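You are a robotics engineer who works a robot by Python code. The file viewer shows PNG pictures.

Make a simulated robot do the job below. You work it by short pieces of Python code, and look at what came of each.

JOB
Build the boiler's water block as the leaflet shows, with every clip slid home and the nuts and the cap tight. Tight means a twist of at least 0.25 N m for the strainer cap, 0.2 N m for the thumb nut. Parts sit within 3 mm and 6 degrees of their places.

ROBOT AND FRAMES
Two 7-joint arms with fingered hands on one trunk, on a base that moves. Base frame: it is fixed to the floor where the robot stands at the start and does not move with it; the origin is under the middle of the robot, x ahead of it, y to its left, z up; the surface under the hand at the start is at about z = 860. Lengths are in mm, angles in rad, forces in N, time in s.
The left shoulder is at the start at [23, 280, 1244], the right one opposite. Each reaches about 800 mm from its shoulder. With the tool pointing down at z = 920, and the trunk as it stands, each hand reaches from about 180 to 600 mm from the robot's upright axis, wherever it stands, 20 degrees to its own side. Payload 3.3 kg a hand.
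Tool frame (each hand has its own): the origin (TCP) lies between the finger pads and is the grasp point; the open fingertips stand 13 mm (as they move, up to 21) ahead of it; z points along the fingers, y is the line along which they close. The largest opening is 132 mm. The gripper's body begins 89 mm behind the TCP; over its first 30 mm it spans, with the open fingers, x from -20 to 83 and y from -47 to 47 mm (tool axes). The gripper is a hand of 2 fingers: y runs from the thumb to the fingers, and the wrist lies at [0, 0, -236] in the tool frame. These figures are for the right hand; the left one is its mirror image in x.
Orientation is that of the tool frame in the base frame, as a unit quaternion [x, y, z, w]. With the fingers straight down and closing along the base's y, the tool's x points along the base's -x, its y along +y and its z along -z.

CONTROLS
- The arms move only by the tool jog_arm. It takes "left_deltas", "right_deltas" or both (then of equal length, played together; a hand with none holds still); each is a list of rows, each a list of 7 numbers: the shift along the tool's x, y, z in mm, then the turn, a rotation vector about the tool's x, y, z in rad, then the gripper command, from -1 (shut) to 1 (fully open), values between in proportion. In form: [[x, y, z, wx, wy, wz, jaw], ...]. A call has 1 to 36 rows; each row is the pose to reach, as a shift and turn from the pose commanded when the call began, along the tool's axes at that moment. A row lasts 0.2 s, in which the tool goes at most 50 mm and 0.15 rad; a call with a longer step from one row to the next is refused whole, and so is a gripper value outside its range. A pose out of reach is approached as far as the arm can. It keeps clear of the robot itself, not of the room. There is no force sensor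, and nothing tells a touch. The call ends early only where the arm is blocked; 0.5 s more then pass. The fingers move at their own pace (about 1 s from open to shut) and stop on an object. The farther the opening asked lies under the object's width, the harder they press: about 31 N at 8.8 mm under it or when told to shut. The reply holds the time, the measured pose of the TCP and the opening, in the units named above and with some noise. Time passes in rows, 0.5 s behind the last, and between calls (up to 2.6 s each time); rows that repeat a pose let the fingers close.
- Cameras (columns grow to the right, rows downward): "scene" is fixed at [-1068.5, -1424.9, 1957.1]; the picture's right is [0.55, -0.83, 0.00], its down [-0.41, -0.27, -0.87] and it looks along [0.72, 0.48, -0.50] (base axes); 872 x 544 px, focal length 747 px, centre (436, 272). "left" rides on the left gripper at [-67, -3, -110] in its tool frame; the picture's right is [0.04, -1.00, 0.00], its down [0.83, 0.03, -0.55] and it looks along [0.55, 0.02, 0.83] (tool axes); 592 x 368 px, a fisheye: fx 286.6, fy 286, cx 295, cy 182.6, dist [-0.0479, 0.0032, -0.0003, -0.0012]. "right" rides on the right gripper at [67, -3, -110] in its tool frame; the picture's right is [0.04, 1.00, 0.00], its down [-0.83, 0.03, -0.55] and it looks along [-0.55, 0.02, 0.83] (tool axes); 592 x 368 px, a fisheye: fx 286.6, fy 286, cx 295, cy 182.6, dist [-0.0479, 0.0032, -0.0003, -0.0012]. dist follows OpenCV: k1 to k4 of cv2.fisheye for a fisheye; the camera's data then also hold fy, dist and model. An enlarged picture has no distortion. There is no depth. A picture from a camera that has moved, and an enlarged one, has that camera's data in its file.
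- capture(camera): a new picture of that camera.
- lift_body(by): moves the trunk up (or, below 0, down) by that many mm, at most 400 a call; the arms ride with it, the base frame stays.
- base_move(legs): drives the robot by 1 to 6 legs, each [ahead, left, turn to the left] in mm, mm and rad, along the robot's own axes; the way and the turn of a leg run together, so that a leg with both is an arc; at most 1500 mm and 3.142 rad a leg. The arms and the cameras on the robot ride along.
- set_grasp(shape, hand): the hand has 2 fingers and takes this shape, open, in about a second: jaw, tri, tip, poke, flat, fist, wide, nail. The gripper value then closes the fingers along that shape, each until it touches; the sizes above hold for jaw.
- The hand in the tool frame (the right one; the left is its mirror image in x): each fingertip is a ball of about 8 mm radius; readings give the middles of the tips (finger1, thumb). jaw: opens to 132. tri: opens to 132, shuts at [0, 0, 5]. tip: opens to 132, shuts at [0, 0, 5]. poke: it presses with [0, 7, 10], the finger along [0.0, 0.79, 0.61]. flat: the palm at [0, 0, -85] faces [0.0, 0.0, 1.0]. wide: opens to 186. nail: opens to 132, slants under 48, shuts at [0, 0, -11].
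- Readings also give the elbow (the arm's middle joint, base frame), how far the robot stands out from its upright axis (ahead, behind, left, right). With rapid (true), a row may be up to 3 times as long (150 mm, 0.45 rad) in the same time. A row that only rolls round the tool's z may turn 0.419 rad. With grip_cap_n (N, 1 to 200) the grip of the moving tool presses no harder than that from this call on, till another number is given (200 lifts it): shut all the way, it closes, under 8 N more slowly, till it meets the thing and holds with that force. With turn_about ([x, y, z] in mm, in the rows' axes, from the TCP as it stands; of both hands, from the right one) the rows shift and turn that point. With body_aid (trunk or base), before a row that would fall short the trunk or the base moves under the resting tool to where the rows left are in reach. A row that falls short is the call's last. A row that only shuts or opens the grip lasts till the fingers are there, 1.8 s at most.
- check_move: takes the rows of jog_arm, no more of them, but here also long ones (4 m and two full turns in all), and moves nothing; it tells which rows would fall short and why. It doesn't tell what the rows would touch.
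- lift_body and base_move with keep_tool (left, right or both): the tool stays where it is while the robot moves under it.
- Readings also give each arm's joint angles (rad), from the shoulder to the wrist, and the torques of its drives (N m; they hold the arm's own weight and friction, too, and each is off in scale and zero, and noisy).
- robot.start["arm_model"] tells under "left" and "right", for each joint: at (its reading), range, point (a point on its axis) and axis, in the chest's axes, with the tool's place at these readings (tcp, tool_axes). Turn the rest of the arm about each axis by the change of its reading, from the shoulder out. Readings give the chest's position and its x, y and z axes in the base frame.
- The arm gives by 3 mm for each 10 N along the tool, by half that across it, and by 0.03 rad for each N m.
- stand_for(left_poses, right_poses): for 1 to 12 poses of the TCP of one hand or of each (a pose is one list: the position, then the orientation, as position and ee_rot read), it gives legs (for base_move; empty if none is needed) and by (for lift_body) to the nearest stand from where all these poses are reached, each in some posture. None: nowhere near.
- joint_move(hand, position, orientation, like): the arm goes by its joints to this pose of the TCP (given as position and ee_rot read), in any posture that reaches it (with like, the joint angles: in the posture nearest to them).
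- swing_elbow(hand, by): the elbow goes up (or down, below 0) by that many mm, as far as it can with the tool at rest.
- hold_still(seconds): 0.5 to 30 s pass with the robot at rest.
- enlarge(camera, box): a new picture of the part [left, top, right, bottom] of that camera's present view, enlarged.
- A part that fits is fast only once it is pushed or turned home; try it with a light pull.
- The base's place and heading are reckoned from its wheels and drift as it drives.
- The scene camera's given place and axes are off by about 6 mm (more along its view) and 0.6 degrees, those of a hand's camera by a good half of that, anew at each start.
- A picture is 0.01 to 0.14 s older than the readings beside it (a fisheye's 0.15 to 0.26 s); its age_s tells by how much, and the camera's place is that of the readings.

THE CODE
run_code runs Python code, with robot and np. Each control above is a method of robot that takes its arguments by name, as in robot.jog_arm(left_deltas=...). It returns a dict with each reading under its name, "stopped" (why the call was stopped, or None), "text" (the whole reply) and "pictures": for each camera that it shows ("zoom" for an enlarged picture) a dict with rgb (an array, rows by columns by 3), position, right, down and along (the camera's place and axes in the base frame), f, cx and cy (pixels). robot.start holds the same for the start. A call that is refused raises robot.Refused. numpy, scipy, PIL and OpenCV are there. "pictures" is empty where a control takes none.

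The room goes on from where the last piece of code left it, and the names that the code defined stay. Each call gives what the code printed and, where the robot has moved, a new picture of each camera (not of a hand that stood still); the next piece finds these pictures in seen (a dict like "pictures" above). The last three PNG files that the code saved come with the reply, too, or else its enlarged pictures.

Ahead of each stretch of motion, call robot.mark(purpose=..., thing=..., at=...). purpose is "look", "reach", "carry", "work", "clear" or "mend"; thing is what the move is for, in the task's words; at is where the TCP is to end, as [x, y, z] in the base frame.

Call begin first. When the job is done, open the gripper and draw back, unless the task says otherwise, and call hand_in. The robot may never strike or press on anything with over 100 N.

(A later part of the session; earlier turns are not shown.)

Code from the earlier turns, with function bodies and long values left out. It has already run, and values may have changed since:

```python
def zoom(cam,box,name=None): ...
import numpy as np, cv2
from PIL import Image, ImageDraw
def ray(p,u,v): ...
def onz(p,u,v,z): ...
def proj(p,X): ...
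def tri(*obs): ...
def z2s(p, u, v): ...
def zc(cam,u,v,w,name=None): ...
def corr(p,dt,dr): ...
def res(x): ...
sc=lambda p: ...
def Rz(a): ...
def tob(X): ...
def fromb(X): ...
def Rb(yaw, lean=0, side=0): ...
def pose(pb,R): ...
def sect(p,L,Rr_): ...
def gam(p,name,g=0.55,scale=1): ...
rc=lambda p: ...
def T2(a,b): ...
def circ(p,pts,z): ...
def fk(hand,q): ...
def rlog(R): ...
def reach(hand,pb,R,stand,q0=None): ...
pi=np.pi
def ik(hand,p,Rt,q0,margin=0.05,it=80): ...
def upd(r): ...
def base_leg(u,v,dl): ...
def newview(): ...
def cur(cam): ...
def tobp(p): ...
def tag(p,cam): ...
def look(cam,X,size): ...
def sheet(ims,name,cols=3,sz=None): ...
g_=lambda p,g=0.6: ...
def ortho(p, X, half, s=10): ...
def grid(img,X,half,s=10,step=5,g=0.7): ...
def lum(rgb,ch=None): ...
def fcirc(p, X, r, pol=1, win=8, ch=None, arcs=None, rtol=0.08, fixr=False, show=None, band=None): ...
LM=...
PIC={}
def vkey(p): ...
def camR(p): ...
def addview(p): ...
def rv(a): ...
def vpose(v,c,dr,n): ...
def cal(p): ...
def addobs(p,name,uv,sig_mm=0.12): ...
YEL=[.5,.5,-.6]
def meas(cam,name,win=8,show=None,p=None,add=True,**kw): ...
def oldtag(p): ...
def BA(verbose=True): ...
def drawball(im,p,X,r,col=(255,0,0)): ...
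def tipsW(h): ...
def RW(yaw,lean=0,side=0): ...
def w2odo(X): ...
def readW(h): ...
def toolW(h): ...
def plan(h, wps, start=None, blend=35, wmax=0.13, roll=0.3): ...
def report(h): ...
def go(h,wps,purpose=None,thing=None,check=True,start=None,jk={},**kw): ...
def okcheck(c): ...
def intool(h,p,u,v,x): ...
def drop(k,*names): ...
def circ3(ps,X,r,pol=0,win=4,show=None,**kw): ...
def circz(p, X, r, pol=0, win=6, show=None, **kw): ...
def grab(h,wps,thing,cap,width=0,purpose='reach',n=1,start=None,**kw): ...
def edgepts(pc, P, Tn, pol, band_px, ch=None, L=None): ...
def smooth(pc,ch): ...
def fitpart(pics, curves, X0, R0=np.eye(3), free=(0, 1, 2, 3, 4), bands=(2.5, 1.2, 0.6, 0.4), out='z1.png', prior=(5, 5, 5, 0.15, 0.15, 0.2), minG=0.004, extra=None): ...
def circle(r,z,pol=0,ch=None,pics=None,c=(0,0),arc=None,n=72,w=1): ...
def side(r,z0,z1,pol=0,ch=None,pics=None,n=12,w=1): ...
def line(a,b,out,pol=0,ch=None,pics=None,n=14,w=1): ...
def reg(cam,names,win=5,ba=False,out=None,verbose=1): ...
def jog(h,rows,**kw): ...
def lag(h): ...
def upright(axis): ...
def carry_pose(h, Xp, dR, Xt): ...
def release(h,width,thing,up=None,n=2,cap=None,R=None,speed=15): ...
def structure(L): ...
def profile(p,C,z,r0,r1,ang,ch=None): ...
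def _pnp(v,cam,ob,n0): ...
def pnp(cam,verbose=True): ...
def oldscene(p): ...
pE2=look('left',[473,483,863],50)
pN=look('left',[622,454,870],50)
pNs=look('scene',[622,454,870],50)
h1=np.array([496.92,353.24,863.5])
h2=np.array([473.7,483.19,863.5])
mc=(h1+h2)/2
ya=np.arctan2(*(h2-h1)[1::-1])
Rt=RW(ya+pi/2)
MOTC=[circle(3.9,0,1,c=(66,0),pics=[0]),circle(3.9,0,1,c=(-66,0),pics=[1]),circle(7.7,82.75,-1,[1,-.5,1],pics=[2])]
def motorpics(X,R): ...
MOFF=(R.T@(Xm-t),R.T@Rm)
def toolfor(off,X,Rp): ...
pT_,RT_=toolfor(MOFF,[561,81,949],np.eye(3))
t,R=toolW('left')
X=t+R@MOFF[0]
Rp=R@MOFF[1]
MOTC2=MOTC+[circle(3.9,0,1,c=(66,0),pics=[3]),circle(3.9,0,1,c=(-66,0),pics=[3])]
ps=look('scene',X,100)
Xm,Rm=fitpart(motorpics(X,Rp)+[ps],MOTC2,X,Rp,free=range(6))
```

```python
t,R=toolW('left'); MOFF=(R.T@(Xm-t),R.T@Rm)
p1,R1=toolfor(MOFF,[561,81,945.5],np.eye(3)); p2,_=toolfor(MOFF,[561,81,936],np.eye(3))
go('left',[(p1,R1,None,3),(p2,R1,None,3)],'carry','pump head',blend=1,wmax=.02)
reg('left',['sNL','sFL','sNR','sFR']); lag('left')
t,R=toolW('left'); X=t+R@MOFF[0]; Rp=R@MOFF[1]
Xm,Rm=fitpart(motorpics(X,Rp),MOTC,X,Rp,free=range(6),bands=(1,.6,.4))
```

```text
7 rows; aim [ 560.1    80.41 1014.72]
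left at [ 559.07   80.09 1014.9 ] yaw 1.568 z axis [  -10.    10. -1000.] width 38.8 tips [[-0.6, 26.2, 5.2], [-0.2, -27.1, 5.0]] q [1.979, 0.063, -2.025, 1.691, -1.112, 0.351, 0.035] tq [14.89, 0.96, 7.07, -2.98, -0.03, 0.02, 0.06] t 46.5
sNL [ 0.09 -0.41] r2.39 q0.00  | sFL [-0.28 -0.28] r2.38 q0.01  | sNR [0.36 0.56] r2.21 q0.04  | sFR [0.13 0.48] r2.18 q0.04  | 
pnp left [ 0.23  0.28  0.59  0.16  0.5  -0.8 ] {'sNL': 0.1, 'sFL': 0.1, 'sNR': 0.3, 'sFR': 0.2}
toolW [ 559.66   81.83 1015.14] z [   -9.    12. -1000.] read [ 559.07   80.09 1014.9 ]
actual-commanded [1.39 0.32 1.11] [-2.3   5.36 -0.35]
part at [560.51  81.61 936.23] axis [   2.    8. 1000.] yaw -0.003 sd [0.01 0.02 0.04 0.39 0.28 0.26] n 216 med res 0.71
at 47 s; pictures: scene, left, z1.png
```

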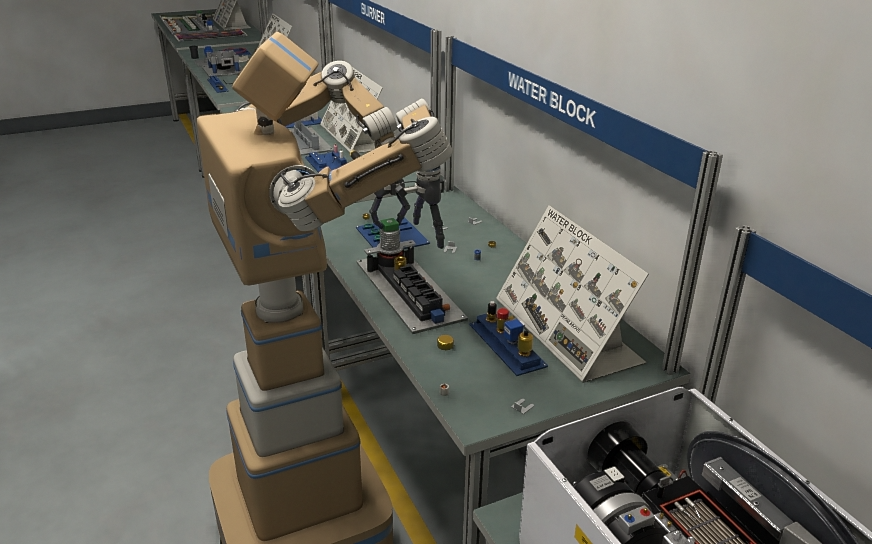

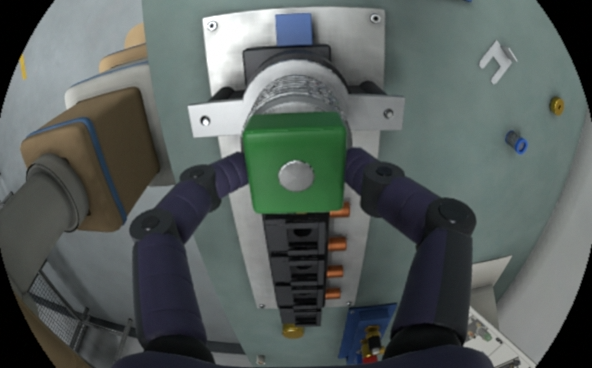

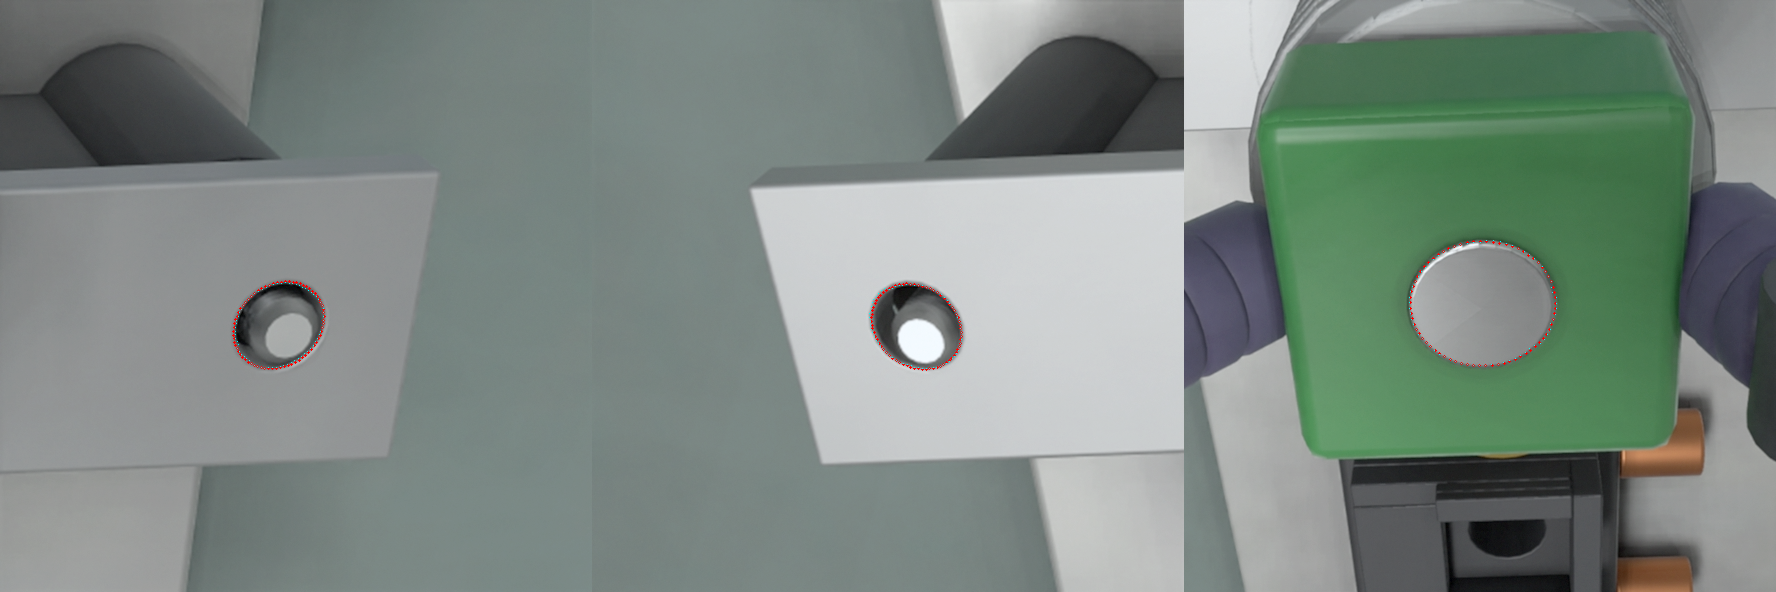

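```python
t,R=toolW('left'); MOFF=(R.T@(Xm-t),R.T@Rm)
p1,R1=toolfor(MOFF,[561,81,922],np.eye(3))
go('left',[(p1,R1,None,4)],'carry','pump head',wmax=.02)
reg('left',['sNL','sFL','studN','studF','sNR']); lag('left')
t,R=toolW('left'); X=np.array([561,81,923.]); Rp=np.eye(3)
Xm,Rm=fitpart(motorpics(X,Rp),[circle(3.9,0,1,c=(66,0),pics=[0],arc='near'),circle(3.9,0,1,c=(-66,0),pics=[1],arc='near'),MOTC[2]],X,Rp,free=range(6),bands=(1.5,.6,.4))
def sideview(p,h,half=(70,60),s=6,zc_=-25,x=0):
    t,R=toolW(h); pc=cal(p); ys=np.arange(-half[0],half[0],1/s); zs=zc_+np.arange(-half[1],half[1],1/s)
    Y,Z=np.meshgrid(ys,zs); uv=proj(pc,t+np.stack([np.full_like(Y,x),Y,Z],-1)@R.T).astype(np.float32)
    im=Image.fromarray((255*(cv2.remap(pc['rgb'],uv[...,0],uv[...,1],cv2.INTER_CUBIC)/255.)**.6).astype(np.uint8)); d=ImageDraw.Draw(im)
    for y in range(-half[0],half[0]+1,10):
        for z in range(-150,60,10):
            a_=(y+half[0])*s;b_=(z-zc_+half[1])*s; d.line([a_-2,b_,a_+2,b_],fill=(255,255,0)); d.line([a_,b_-2,a_,b_+2],fill=(255,255,0))
            if y==-half[0]: d.text((a_+4,b_-5),str(z),fill=(255,0,0))
        d.text(((y+half[0])*s-6,2),str(y),fill=(255,0,0))
    return im
sideview(look('scene',t+[0,0,20],100),'left').save('z2.png')
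```

```text
6 rows; aim [ 560.02   80.55 1000.91]
left at [ 561.29   80.32 1003.6 ] yaw 1.576 z axis [   -7.    20. -1000.] width 38.8 tips [[-0.3, 26.8, 4.6], [-0.2, -27.1, 5.0]] q [1.95, 0.047, -2.039, 1.674, -1.107, 0.328, 0.04] tq [14.32, 1.04, 6.08, -3.4, 0.05, -0.2, -0.07] t 47.9
sNL [-0.72 -0.6 ] r2.39 q0.00  | sFL [-1.01 -0.55] r2.39 q0.00  | studN [-0.58 -0.37] r2.00 q0.03  | studF [-1.02 -0.31] r2.00 q0.03  | sNR [-0.71 -0.29] r2.22 q0.04  | 
pnp left [ 0.6   0.4   0.54  0.7  -1.04 -0.22] {'sNL': 0.1, 'sFL': 0.2, 'studN': 0.2, 'studF': 0.3, 'sNR': 0.0}
toolW [ 559.64   81.   1003.45] z [   -7.    20. -1000.] read [ 561.29   80.32 1003.6 ]
actual-commanded [0.93 0.73 3.65] [-2.43  4.97  5.02]
part at [560.71  81.29 924.4 ] axis [  -2.    2. 1000.] yaw 0.005 sd [0.02 0.03 0.06 0.43 0.32 0.31] n 144 med res 0.56
at 48 s; pictures: scene, left, z1.png, z2.png
```

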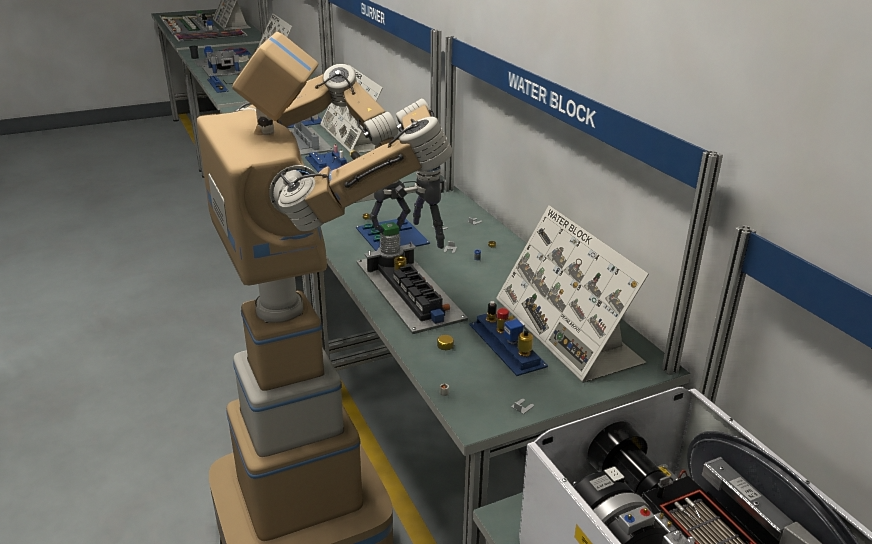

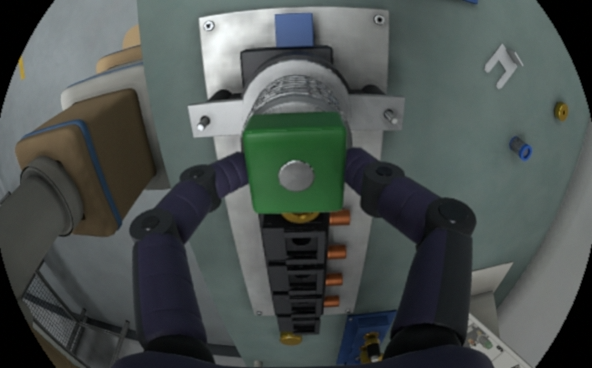

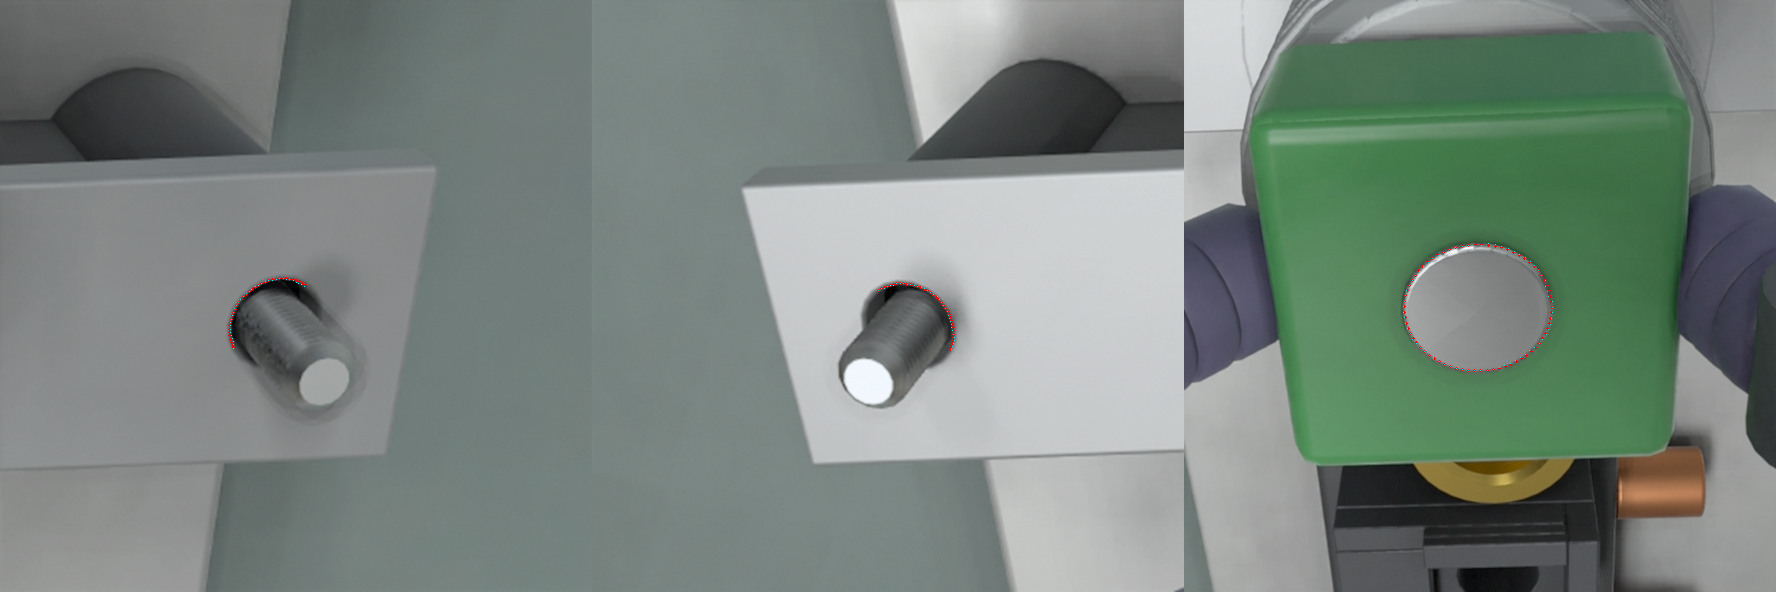

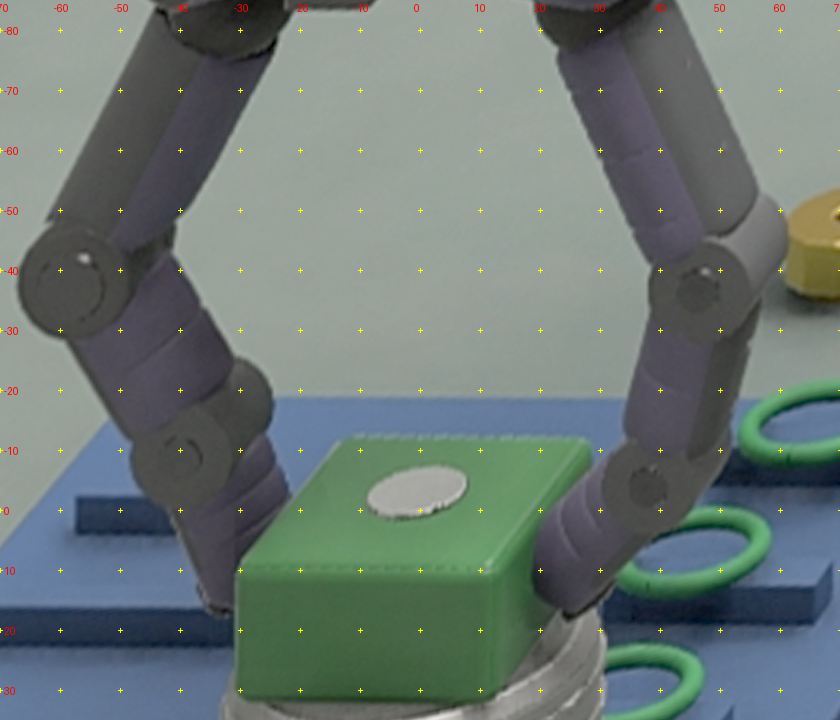

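```python
def planeview(p,O,ex,ey,half,s=12,step=5,g=.55):
    pc=cal(p); O=np.array(O,float); ex=np.array(ex,float); ey=np.array(ey,float)
    a_=np.arange(-half[0],half[0],1/s); b_=np.arange(half[1],-half[1],-1/s); Aa,Bb=np.meshgrid(a_,b_)
    uv=proj(pc,O+Aa[...,None]*ex+Bb[...,None]*ey).astype(np.float32)
    im=Image.fromarray((255*(cv2.remap(pc['rgb'],uv[...,0],uv[...,1],cv2.INTER_CUBIC)/255.)**g).astype(np.uint8)); d=ImageDraw.Draw(im)
    o1=O@ex;o2=O@ey
    for v in np.arange(np.ceil((o2-half[1])/step)*step,o2+half[1],step):
        y=(o2+half[1]-v)*s; d.line([0,y,10,y],fill=(255,255,0)); d.text((12,y-5),'%g'%v,fill=(255,0,0))
    for v in np.arange(np.ceil((o1-half[0])/step)*step,o1+half[0],step):
        x=(v-o1+half[0])*s; d.line([x,0,x,10],fill=(255,255,0)); d.text((x-8,12),'%g'%v,fill=(255,0,0))
    return im
reg('right',['sNR','brass','sFR'])
pE=look('left',[627,81,924],45); pr=look('right',[561,81,920],150); ps=look('scene',[561,81,920],100)
i1=planeview(pE,[627,94.3,922],[1,0,0],[0,0,1],(20,10),step=2)
i2=planeview(pE2,mc+Rz(ya)@[66,13,0]-[0,0,2],Rz(ya)@[1,0,0],[0,0,1],(20,10),step=2)
sheet([i1,i2],'z1.png'); sheet([g_(pr,.5),g_(ps,.5).crop((280,170,600,400)).resize((824,592),Image.BICUBIC)],'z2.png')
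```

```text
sNR [-0.84  0.63] r2.37 q0.00  | brass [-0.6  1.6] r17.07 q0.05  | sFR [-0.39  0.7 ] r2.29 q0.01  | 
pnp right [ 0.61 -0.35 -1.02 -1.14 -0.6  -0.52] {'sNR': 0.3, 'brass': 0.1, 'sFR': 0.3}
toolW [ 554.95 -201.95 1116.03] z [   -2.    -0. -1000.] read [ 553.86 -203.59 1116.4 ]
at 48 s; pictures: z1.png, z2.png
```

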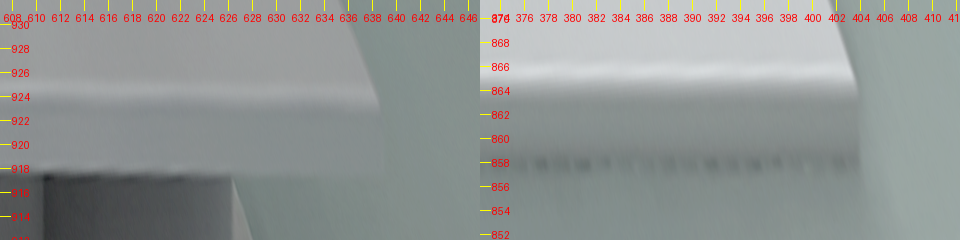

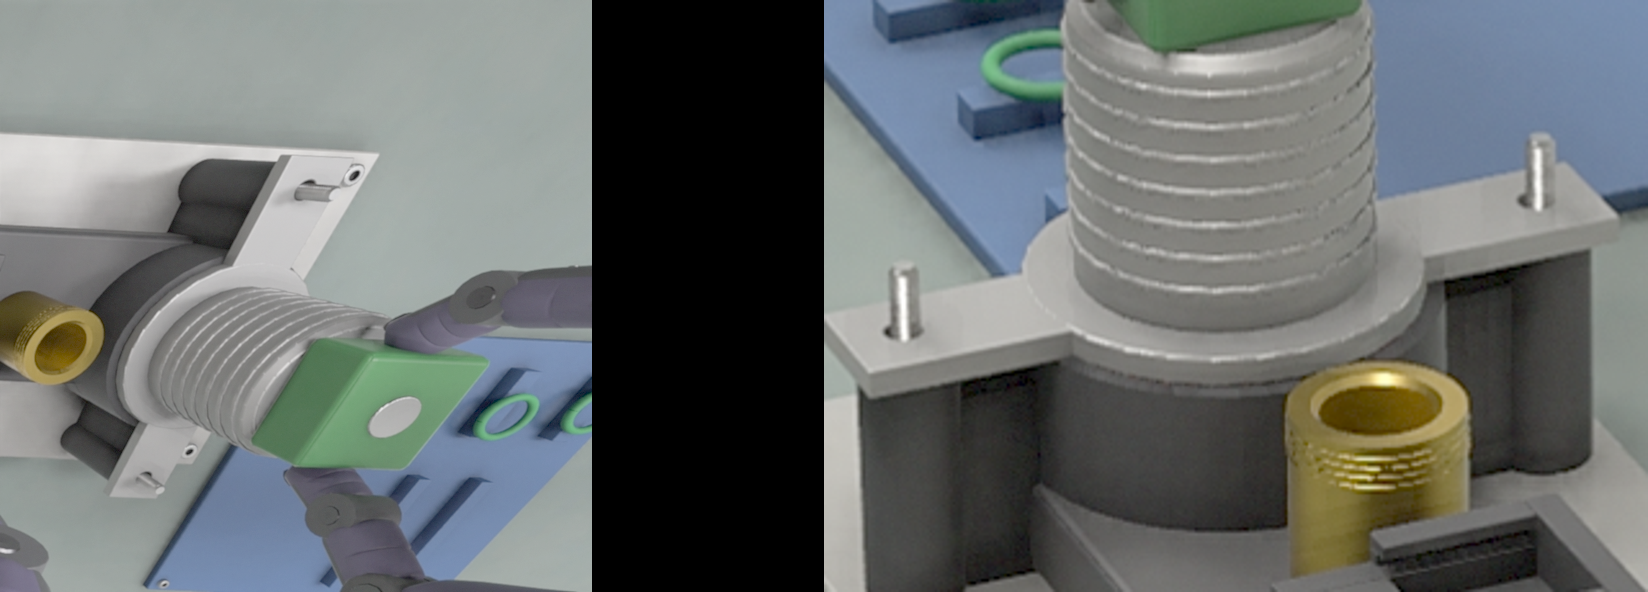

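```python
def ngon(N,ap,z,pol,ch,which=None,pics=None,n=6,w=1):
    def mk(ks):
        P=[];O=[];T=[]
        for k in ks:
            a=2*pi*k/N; o=np.array([np.cos(a),np.sin(a),0]); tg=np.array([-o[1],o[0],0]); h=ap*np.tan(pi/N)*.75
            for s_ in np.linspace(-h,h,n): P.append(o*ap+tg*s_+[0,0,z]);O.append(o);T.append(tg)
        return dict(pts=np.array(P),out=np.array(O),tan=np.array(T))
    d=dict(pol=pol,ch=ch,pics=pics,w=w)
    if which is None: d.update(mk(range(N)))
    else:
        sg=1 if which=='near' else -1
        d['fn']=lambda cam:mk([k for k in range(N) if sg*(np.cos(2*pi*k/N)*cam[0]+np.sin(2*pi*k/N)*cam[1]-ap)>0.1*np.hypot(cam[0],cam[1])])
    return d
grid(ortho(cal(pN),[619.9,451.5,871.5],22,16),[619.9,451.5,871.5],22,16,step=2).save('z2.png')
for ap,hh in((12.5,12),(12.5,13),(12.5,14),(13,13)):
    NUTC=[ngon(12,ap,0,-1,YEL,'far'),ngon(12,ap,-hh,-1,YEL,'near')]
    Xn,Rn=fitpart([pN,PIC['left',1,'nut1'],pNs],NUTC,[619.9,451.5,871.5],Rz(.18),free=(0,1,2,5),bands=(1.5,1,.6,.4))
```

```text
part at [620.23 451.76 871.32] axis [   0.    0. 1000.] yaw 0.158 sd [ 0.04  0.04  0.05 14.41] n 131 med res 0.47
part at [620.21 451.73 871.32] axis [   0.    0. 1000.] yaw 0.160 sd [ 0.04  0.04  0.05 14.83] n 109 med res 0.36
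part at [620.21 451.72 871.31] axis [   0.    0. 1000.] yaw 0.161 sd [ 0.04  0.05  0.05 15.21] n 102 med res 0.35
part at [620.34 451.72 870.63] axis [   0.    0. 1000.] yaw 0.163 sd [ 0.05  0.06  0.06 16.18] n 96 med res 0.46
at 48 s; pictures: z2.png, z1.png
```

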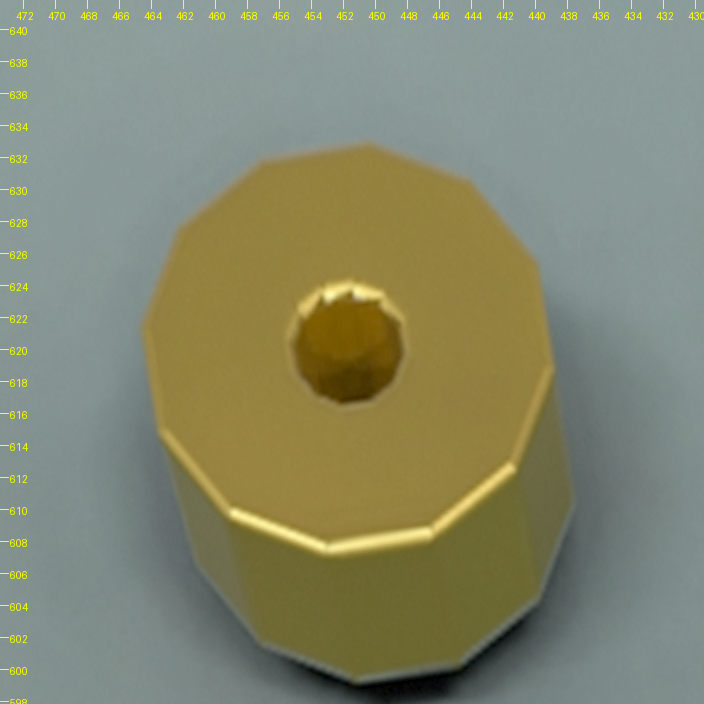

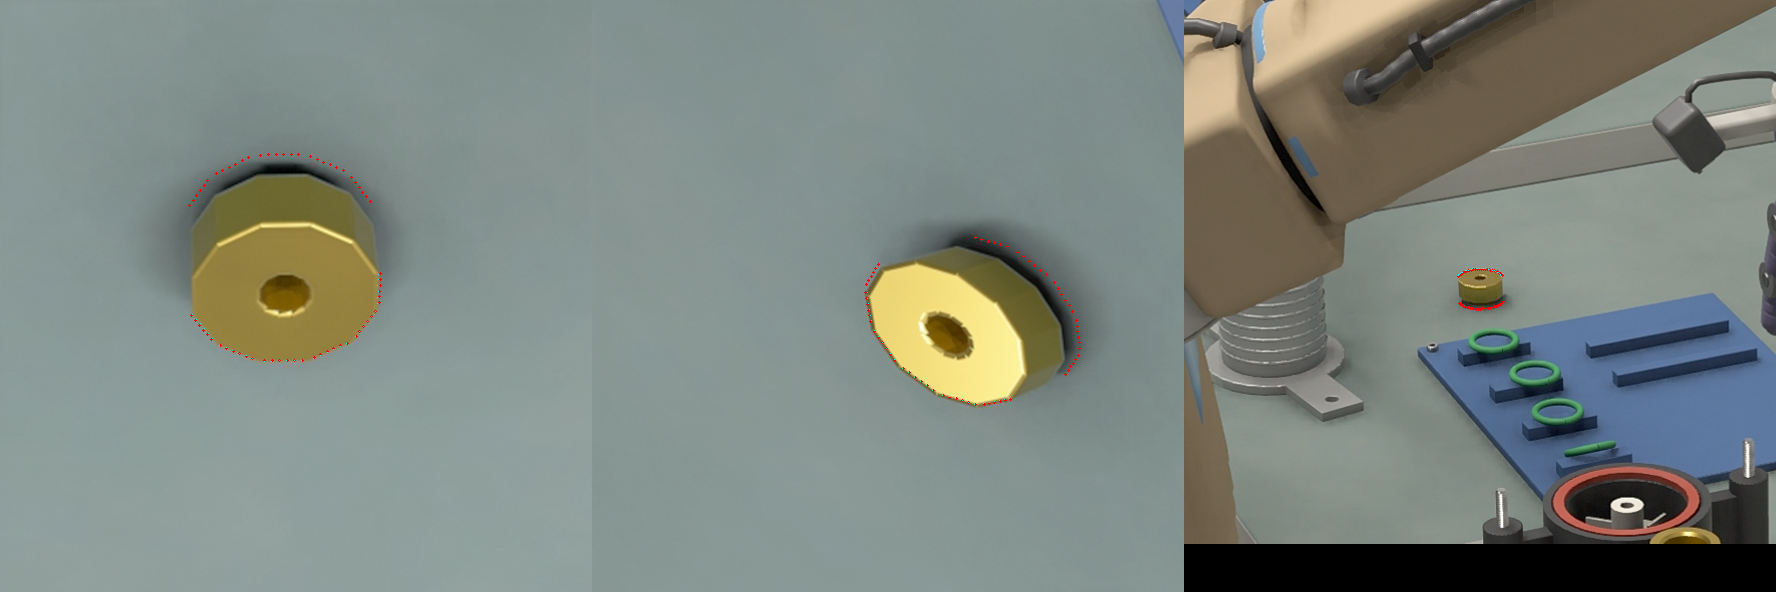

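```python
NUTC=[ngon(12,12.5,0,-1,YEL,'far'),ngon(12,12.5,-10,-1,YEL,'near')]
Xn,Rn=fitpart([pN,PIC['left',1,'nut1'],pNs],NUTC,[620.2,451.7,871.3],Rz(.16),free=(0,1,2,5),bands=(1,.6,.4),out=None)
release('left',62,'pump head',up=[0,0,30])
yn=np.arctan2(Rn[1,0],Rn[0,0]); PSI=pi+yn+pi/6
t,R=toolW('left')
go('left',[([590,260,1020],RW(pi*.85),52,42),([Xn[0],Xn[1],912],RW(PSI),46,36)],'reach','thumb nut',blend=90)
```

```text
part at [620.16 451.74 871.39] axis [   0.    0. 1000.] yaw 0.152 sd [ 0.03  0.03  0.04 10.58] n 192 med res 0.40
left at [ 560.39   79.87 1031.9 ] yaw 1.576 z axis [   -7.    20. -1000.] width 62.8 tips [[-0.2, 38.6, 4.8], [-0.9, -40.4, 4.0]] q [2.011, 0.059, -2.002, 1.679, -1.143, 0.389, 0.033] tq [12.84, 0.61, 5.27, -2.96, -0.21, -0.01, -0.06] t 50.4
20 rows; aim [620.16 451.74 912.  ]
left at [620.79 450.75 913.1 ] yaw -2.464 z axis [    1.    -2. -1000.] width 45.6 tips [[0.6, 31.3, 5.2], [0.5, -31.9, 5.2]] q [1.669, 0.805, -2.155, 1.173, -1.103, 0.251, 1.079] tq [12.84, -1.09, 4.91, -1.66, -0.12, -0.08, -0.05] t 55.5
at 55 s; pictures: scene, left
```

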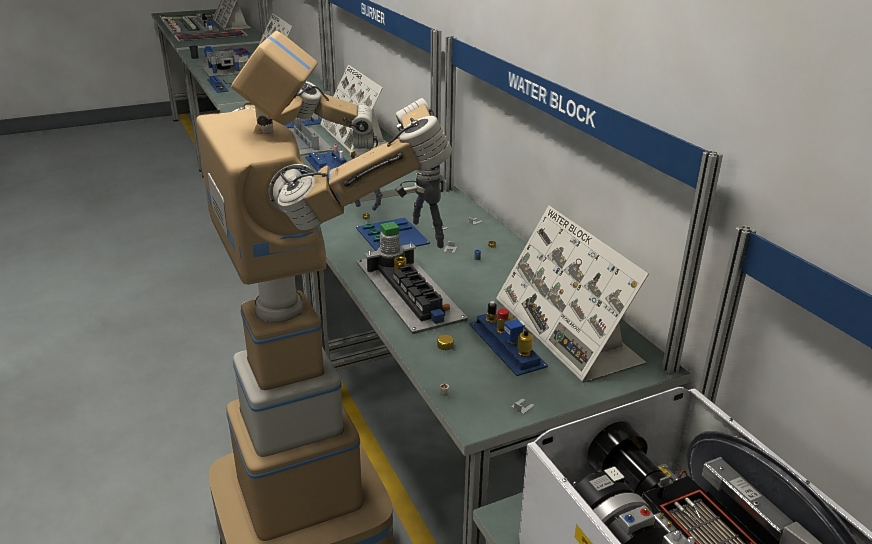

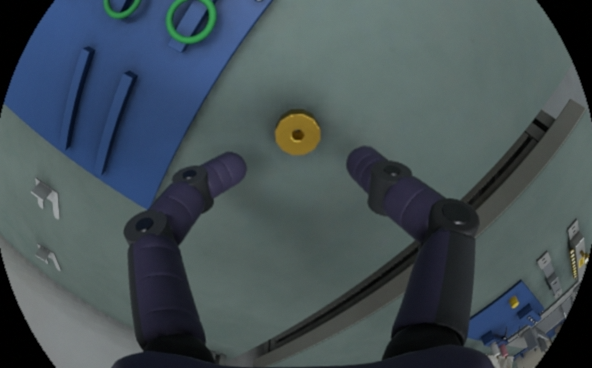

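```python
def lmpart(cam,name,p,X):
    addobs(p,name,proj(cal(p),X))
LM['nut1']=Xn.copy()
pN2=look('left',Xn,45); X2,R2=fitpart([pN2],NUTC,Xn,Rn,free=(0,1,2),out=None); lmpart('left','nut1',pN2,X2)
reg('left',['g4','tS1']); lag('left')
def tipview(h,z=9.5,half=(45,25),s=12):
    t,R=toolW(h); p=look(h,t+R@[0,0,z],2.3*half[0]); pc=cal(p); ys=np.arange(-half[0],half[0],1/s); xs_=np.arange(-half[1],half[1],1/s)
    Y,Xx=np.meshgrid(ys,xs_); uv=proj(pc,t+np.stack([Xx,Y,np.full_like(Y,z)],-1)@R.T).astype(np.float32)
    im=Image.fromarray((255*(cv2.remap(pc['rgb'],uv[...,0],uv[...,1],cv2.INTER_CUBIC)/255.)**.6).astype(np.uint8)); d=ImageDraw.Draw(im)
    for y in range(-half[0],half[0]+1,5):
        for x in range(-half[1],half[1]+1,5):
            a_=(y+half[0])*s;b_=(x+half[1])*s; k=5 if x==0 else 2; d.line([a_-k,b_,a_+k,b_],fill=(255,255,0)); d.line([a_,b_-2,a_,b_+2],fill=(255,255,0))
            if y==-half[0]: d.text((a_+4,b_-5),str(x),fill=(255,0,0))
        d.text(((y+half[0])*s-6,2),str(y),fill=(255,0,0))
    return im
tipview('left').save('z1.png')
```

```text
part at [619.64 450.56 873.15] axis [   0.    0. 1000.] yaw 0.152 sd [0.04 0.03 0.11] n 72 med res 0.25
g4 [-0.07 -1.54] r14.32 q0.05  | tS1 [-0.11 -1.  ] r1.37 q0.05  | 
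pnp left [ 0.3   0.68 -1.04  1.97  0.61  0.59] {'nut1': 0.6, 'g4': 1.6, 'tS1': 1.4}
toolW [621.72 450.64 911.1 ] z [   -1.    -1. -1000.] read [620.79 450.75 913.1 ]
actual-commanded [ 1.01 -1.31 -0.45] [-3.4   5.27  5.98]
at 55 s; pictures: z1.png
```

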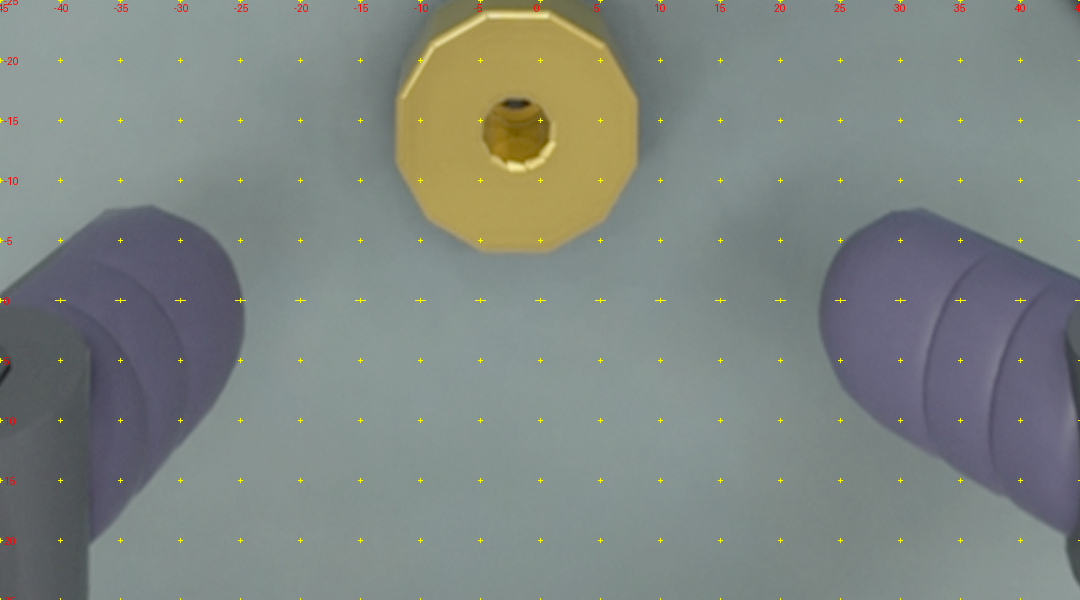

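```python
Rt=RW(PSI)
grab('left',[(np.array([Xn[0],Xn[1],876.5])-Rt@[0,-.6,0],Rt,40,12)],'thumb nut',15)
pN2=look('left',Xn,45); X2,R2=fitpart([pN2,look('scene',Xn,60)],[ngon(12,12.5,0,-1,YEL,'far'),ngon(12,12.5,-10,-1,YEL,'near'),circle(3.3,0,0,pics=[0])],Xn,Rn,free=range(6))
t,R=toolW('left'); print(t,R.T@(X2-t))
```

```text
7 rows; aim [620.53 451.27 876.5 ]
left at [619.64 451.45 877.9 ] yaw -2.464 z axis [   -0.    -3. -1000.] width 21.0 tips [[-0.1, 18.7, 4.9], [0.0, -16.1, 4.6]] q [1.567, 0.773, -2.15, 1.096, -1.028, 0.248, 1.065] tq [12.68, -0.42, 4.79, -2.37, 0.0, 0.02, -0.01] t 58.2
part at [619.52 449.78 872.39] axis [-41. -17. 999.] yaw 0.141 sd [0.04 0.04 0.09 4.5  4.06 7.62] n 179 med res 0.62
[620.07 451.03 877.28] [-1.2   0.62  4.89]
at 58 s; pictures: scene, left, z1.png
```

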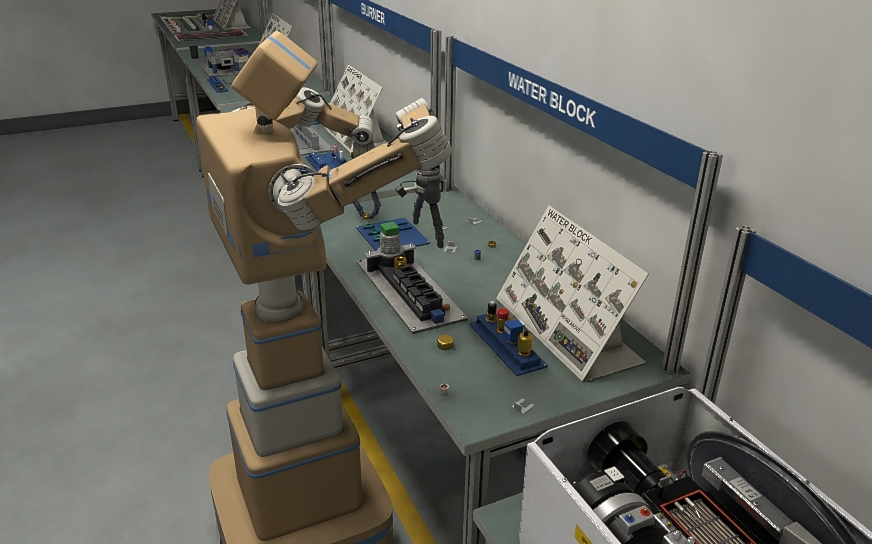

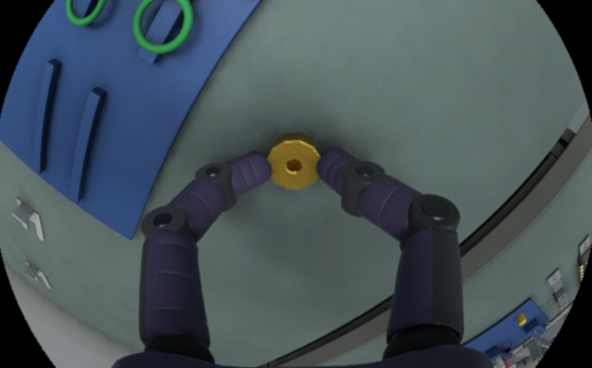

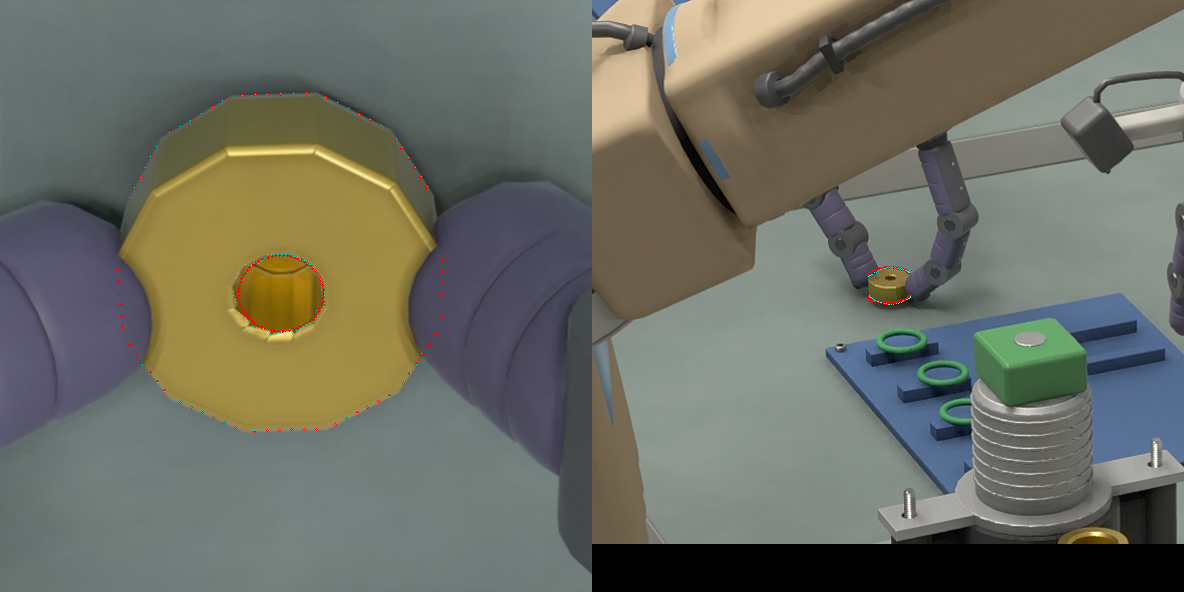

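```python
NOFF=R.T@(X2-t); Rt=RW(PSI)
tgt=np.array([495,81,956.])-Rt@NOFF
go('left',[(t+[0,0,14],Rt,None,8),(t+[-15,-30,80],Rt,None,25),([468,135,1005],Rt,None,40),(tgt+[-3,3,14],Rt,None,20),(tgt,Rt,None,8)],'carry','thumb nut',blend=[4,50,30,6])
```

```text
20 rows; aim [495.55  82.24 960.89]
left at [492.63  84.03 959.4 ] yaw -2.464 z axis [    3.     7. -1000.] width 20.7 tips [[-0.6, 17.8, 4.8], [0.0, -17.6, 5.2]] q [1.806, 0.099, -1.96, 1.963, -1.157, 0.068, 2.505] tq [12.24, 0.51, 5.69, -1.08, -0.02, 0.01, 0.04] t 63.2
at 63 s; pictures: scene, left
```

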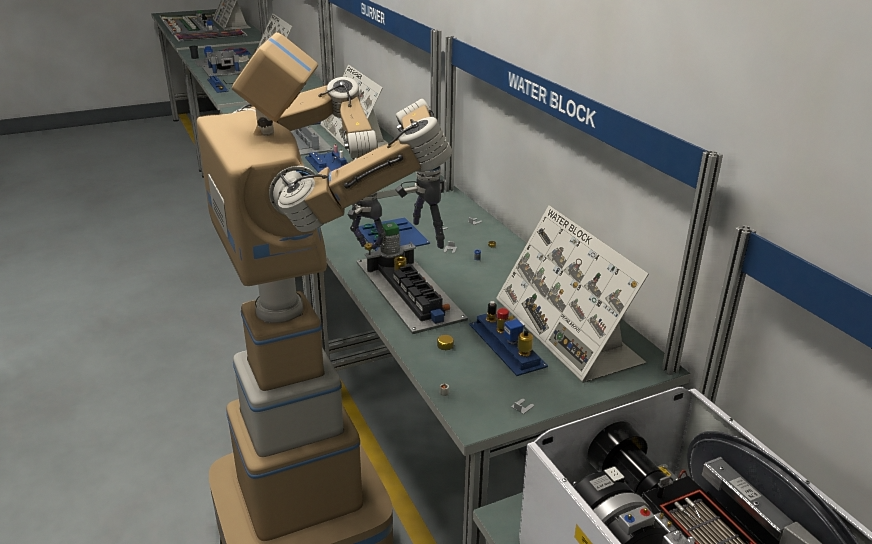

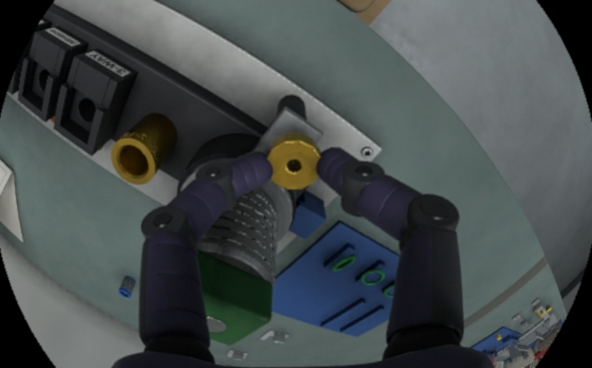

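```python
reg('left',['sNL','brass','b1','b2']); lag('left')
reg('right',['sNR','brass','sFR'])
t,R=toolW('left'); X=t+R@NOFF
def nutfit(X,Rp,cams=('left','right','scene'),free=range(6),**kw):
    ps=[look(c,X-[0,0,8],55) for c in cams]
    return fitpart(ps,[ngon(12,12.5,0,-1,YEL,'far'),ngon(12,12.5,-10,-1,YEL,'near')],X,Rp,free=free,**kw)
Xn2,Rn2=nutfit(X,Rz(yn)); print(R.T@(Xn2-t))
ps=look('scene',X,60); planeview(ps,[495,81,940],[1,0,0],[0,0,1],(35,30)).save('z2.png')
```

```text
sNL [-0.45  1.31] r2.40 q0.00  | brass [-0.06  0.36] r17.02 q0.05  | b1 [ 0.18 -0.07] r9.48 q0.05  | b2 [ 0.07 -0.59] r9.42 q0.06  | 
pnp left [ 0.96 -0.75 -1.06  0.36  0.83  0.48] {'sNL': 0.5, 'brass': 1.4, 'b1': 0.9, 'b2': 0.5}
toolW [494.27  82.48 958.21] z [    1.     5. -1000.] read [492.63  84.03 959.4 ]
actual-commanded [ 2.24 -1.82  0.79] [-1.67  4.26  7.07]
sNR [-1.26 -0.02] r2.36 q0.00  | brass [-1.04 -0.19] r17.03 q0.06  | sFR [-1.31 -0.1 ] r2.28 q0.00  | 
pnp right [ 0.58 -0.08 -0.01  0.32 -1.76  0.55] {'sNR': 0.2, 'brass': 0.1, 'sFR': 0.2}
toolW [ 554.86 -202.14 1115.83] z [   -2.    -0. -1000.] read [ 553.93 -202.96 1116.  ]
part at [493.35  81.89 954.07] axis [-47.  24. 999.] yaw 0.123 sd [ 0.08  0.07  0.07  8.71 12.52 11.43] n 150 med res 0.74
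[-1.1  -0.11  4.13]
at 63 s; pictures: z1.png, z2.png
```

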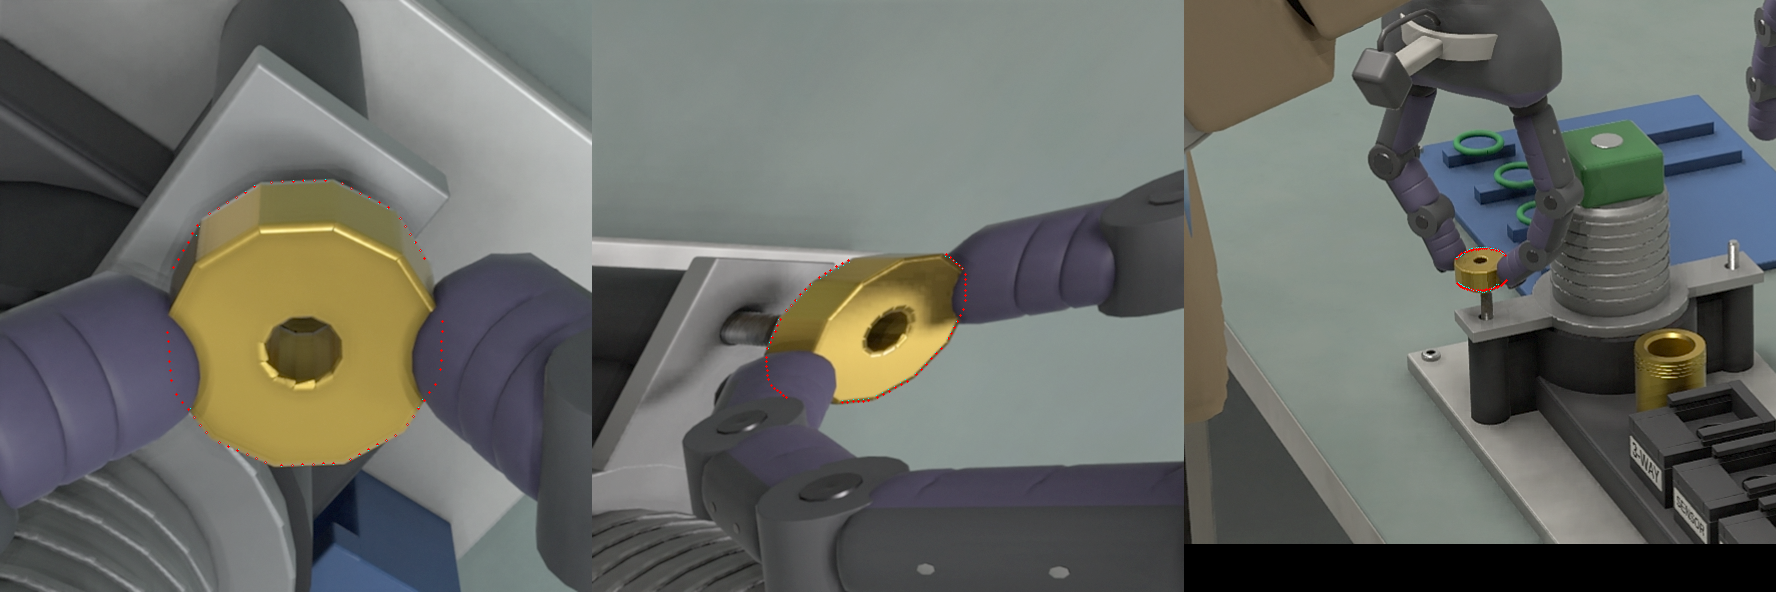

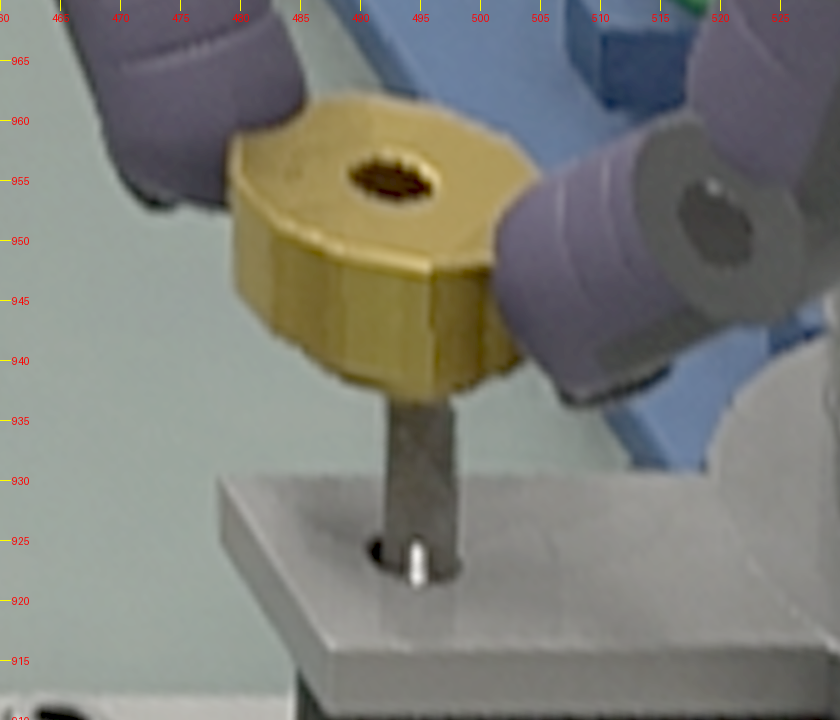

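```python
dR=upright(Rn2[:,2])
p1,R1=carry_pose('left',Xn2,dR,[495,81,952.5]); p2,_=carry_pose('left',Xn2,dR,[495,81,947.5])
go('left',[(p1,R1,None,1.5),(p2,R1,None,2)],'carry','thumb nut',blend=.5,wmax=.03)
reg('left',['sNL','brass','b1','b2']); lag('left')
Xn2,Rn2=nutfit(np.array([495,81,947.5]),Rz(.123),cams=('left','scene')); t,R=toolW('left'); print(R.T@(Xn2-t))
```

```text
7 rows; aim [496.11  81.48 951.6 ]
left at [495.55  81.85 952.3 ] yaw -2.471 z axis [ -42.   29. -999.] width 20.7 tips [[-0.6, 17.8, 4.8], [0.0, -17.4, 3.4]] q [1.785, 0.072, -1.972, 1.876, -1.162, 0.127, 2.445] tq [11.6, 1.23, 5.28, -0.96, -0.09, 0.08, -0.08] t 64.7
sNL [-1.15 -0.65] r2.37 q0.00  | brass [-1.72 -0.04] r16.82 q0.05  | b1 [-1.31  0.02] r9.37 q0.05  | b2 [-1.47 -0.09] r9.09 q0.08 DROPPED | 
pnp left [ 0.86  0.09  0.56  0.94 -0.9   0.14] {'sNL': 0.2, 'brass': 1.2, 'b1': 0.9}
toolW [495.62  81.4  952.09] z [ -44.   28. -999.] read [495.55  81.85 952.3 ]
actual-commanded [ 1.72 -1.9   1.28] [-2.9   2.96  3.68]
part at [494.63  80.8  947.77] axis [ -3. -44. 999.] yaw 0.130 sd [ 0.11  0.11  0.11 13.8  14.48 11.56] n 104 med res 0.59
[-1.07  0.08  4.34]
at 65 s; pictures: scene, left, z1.png
```

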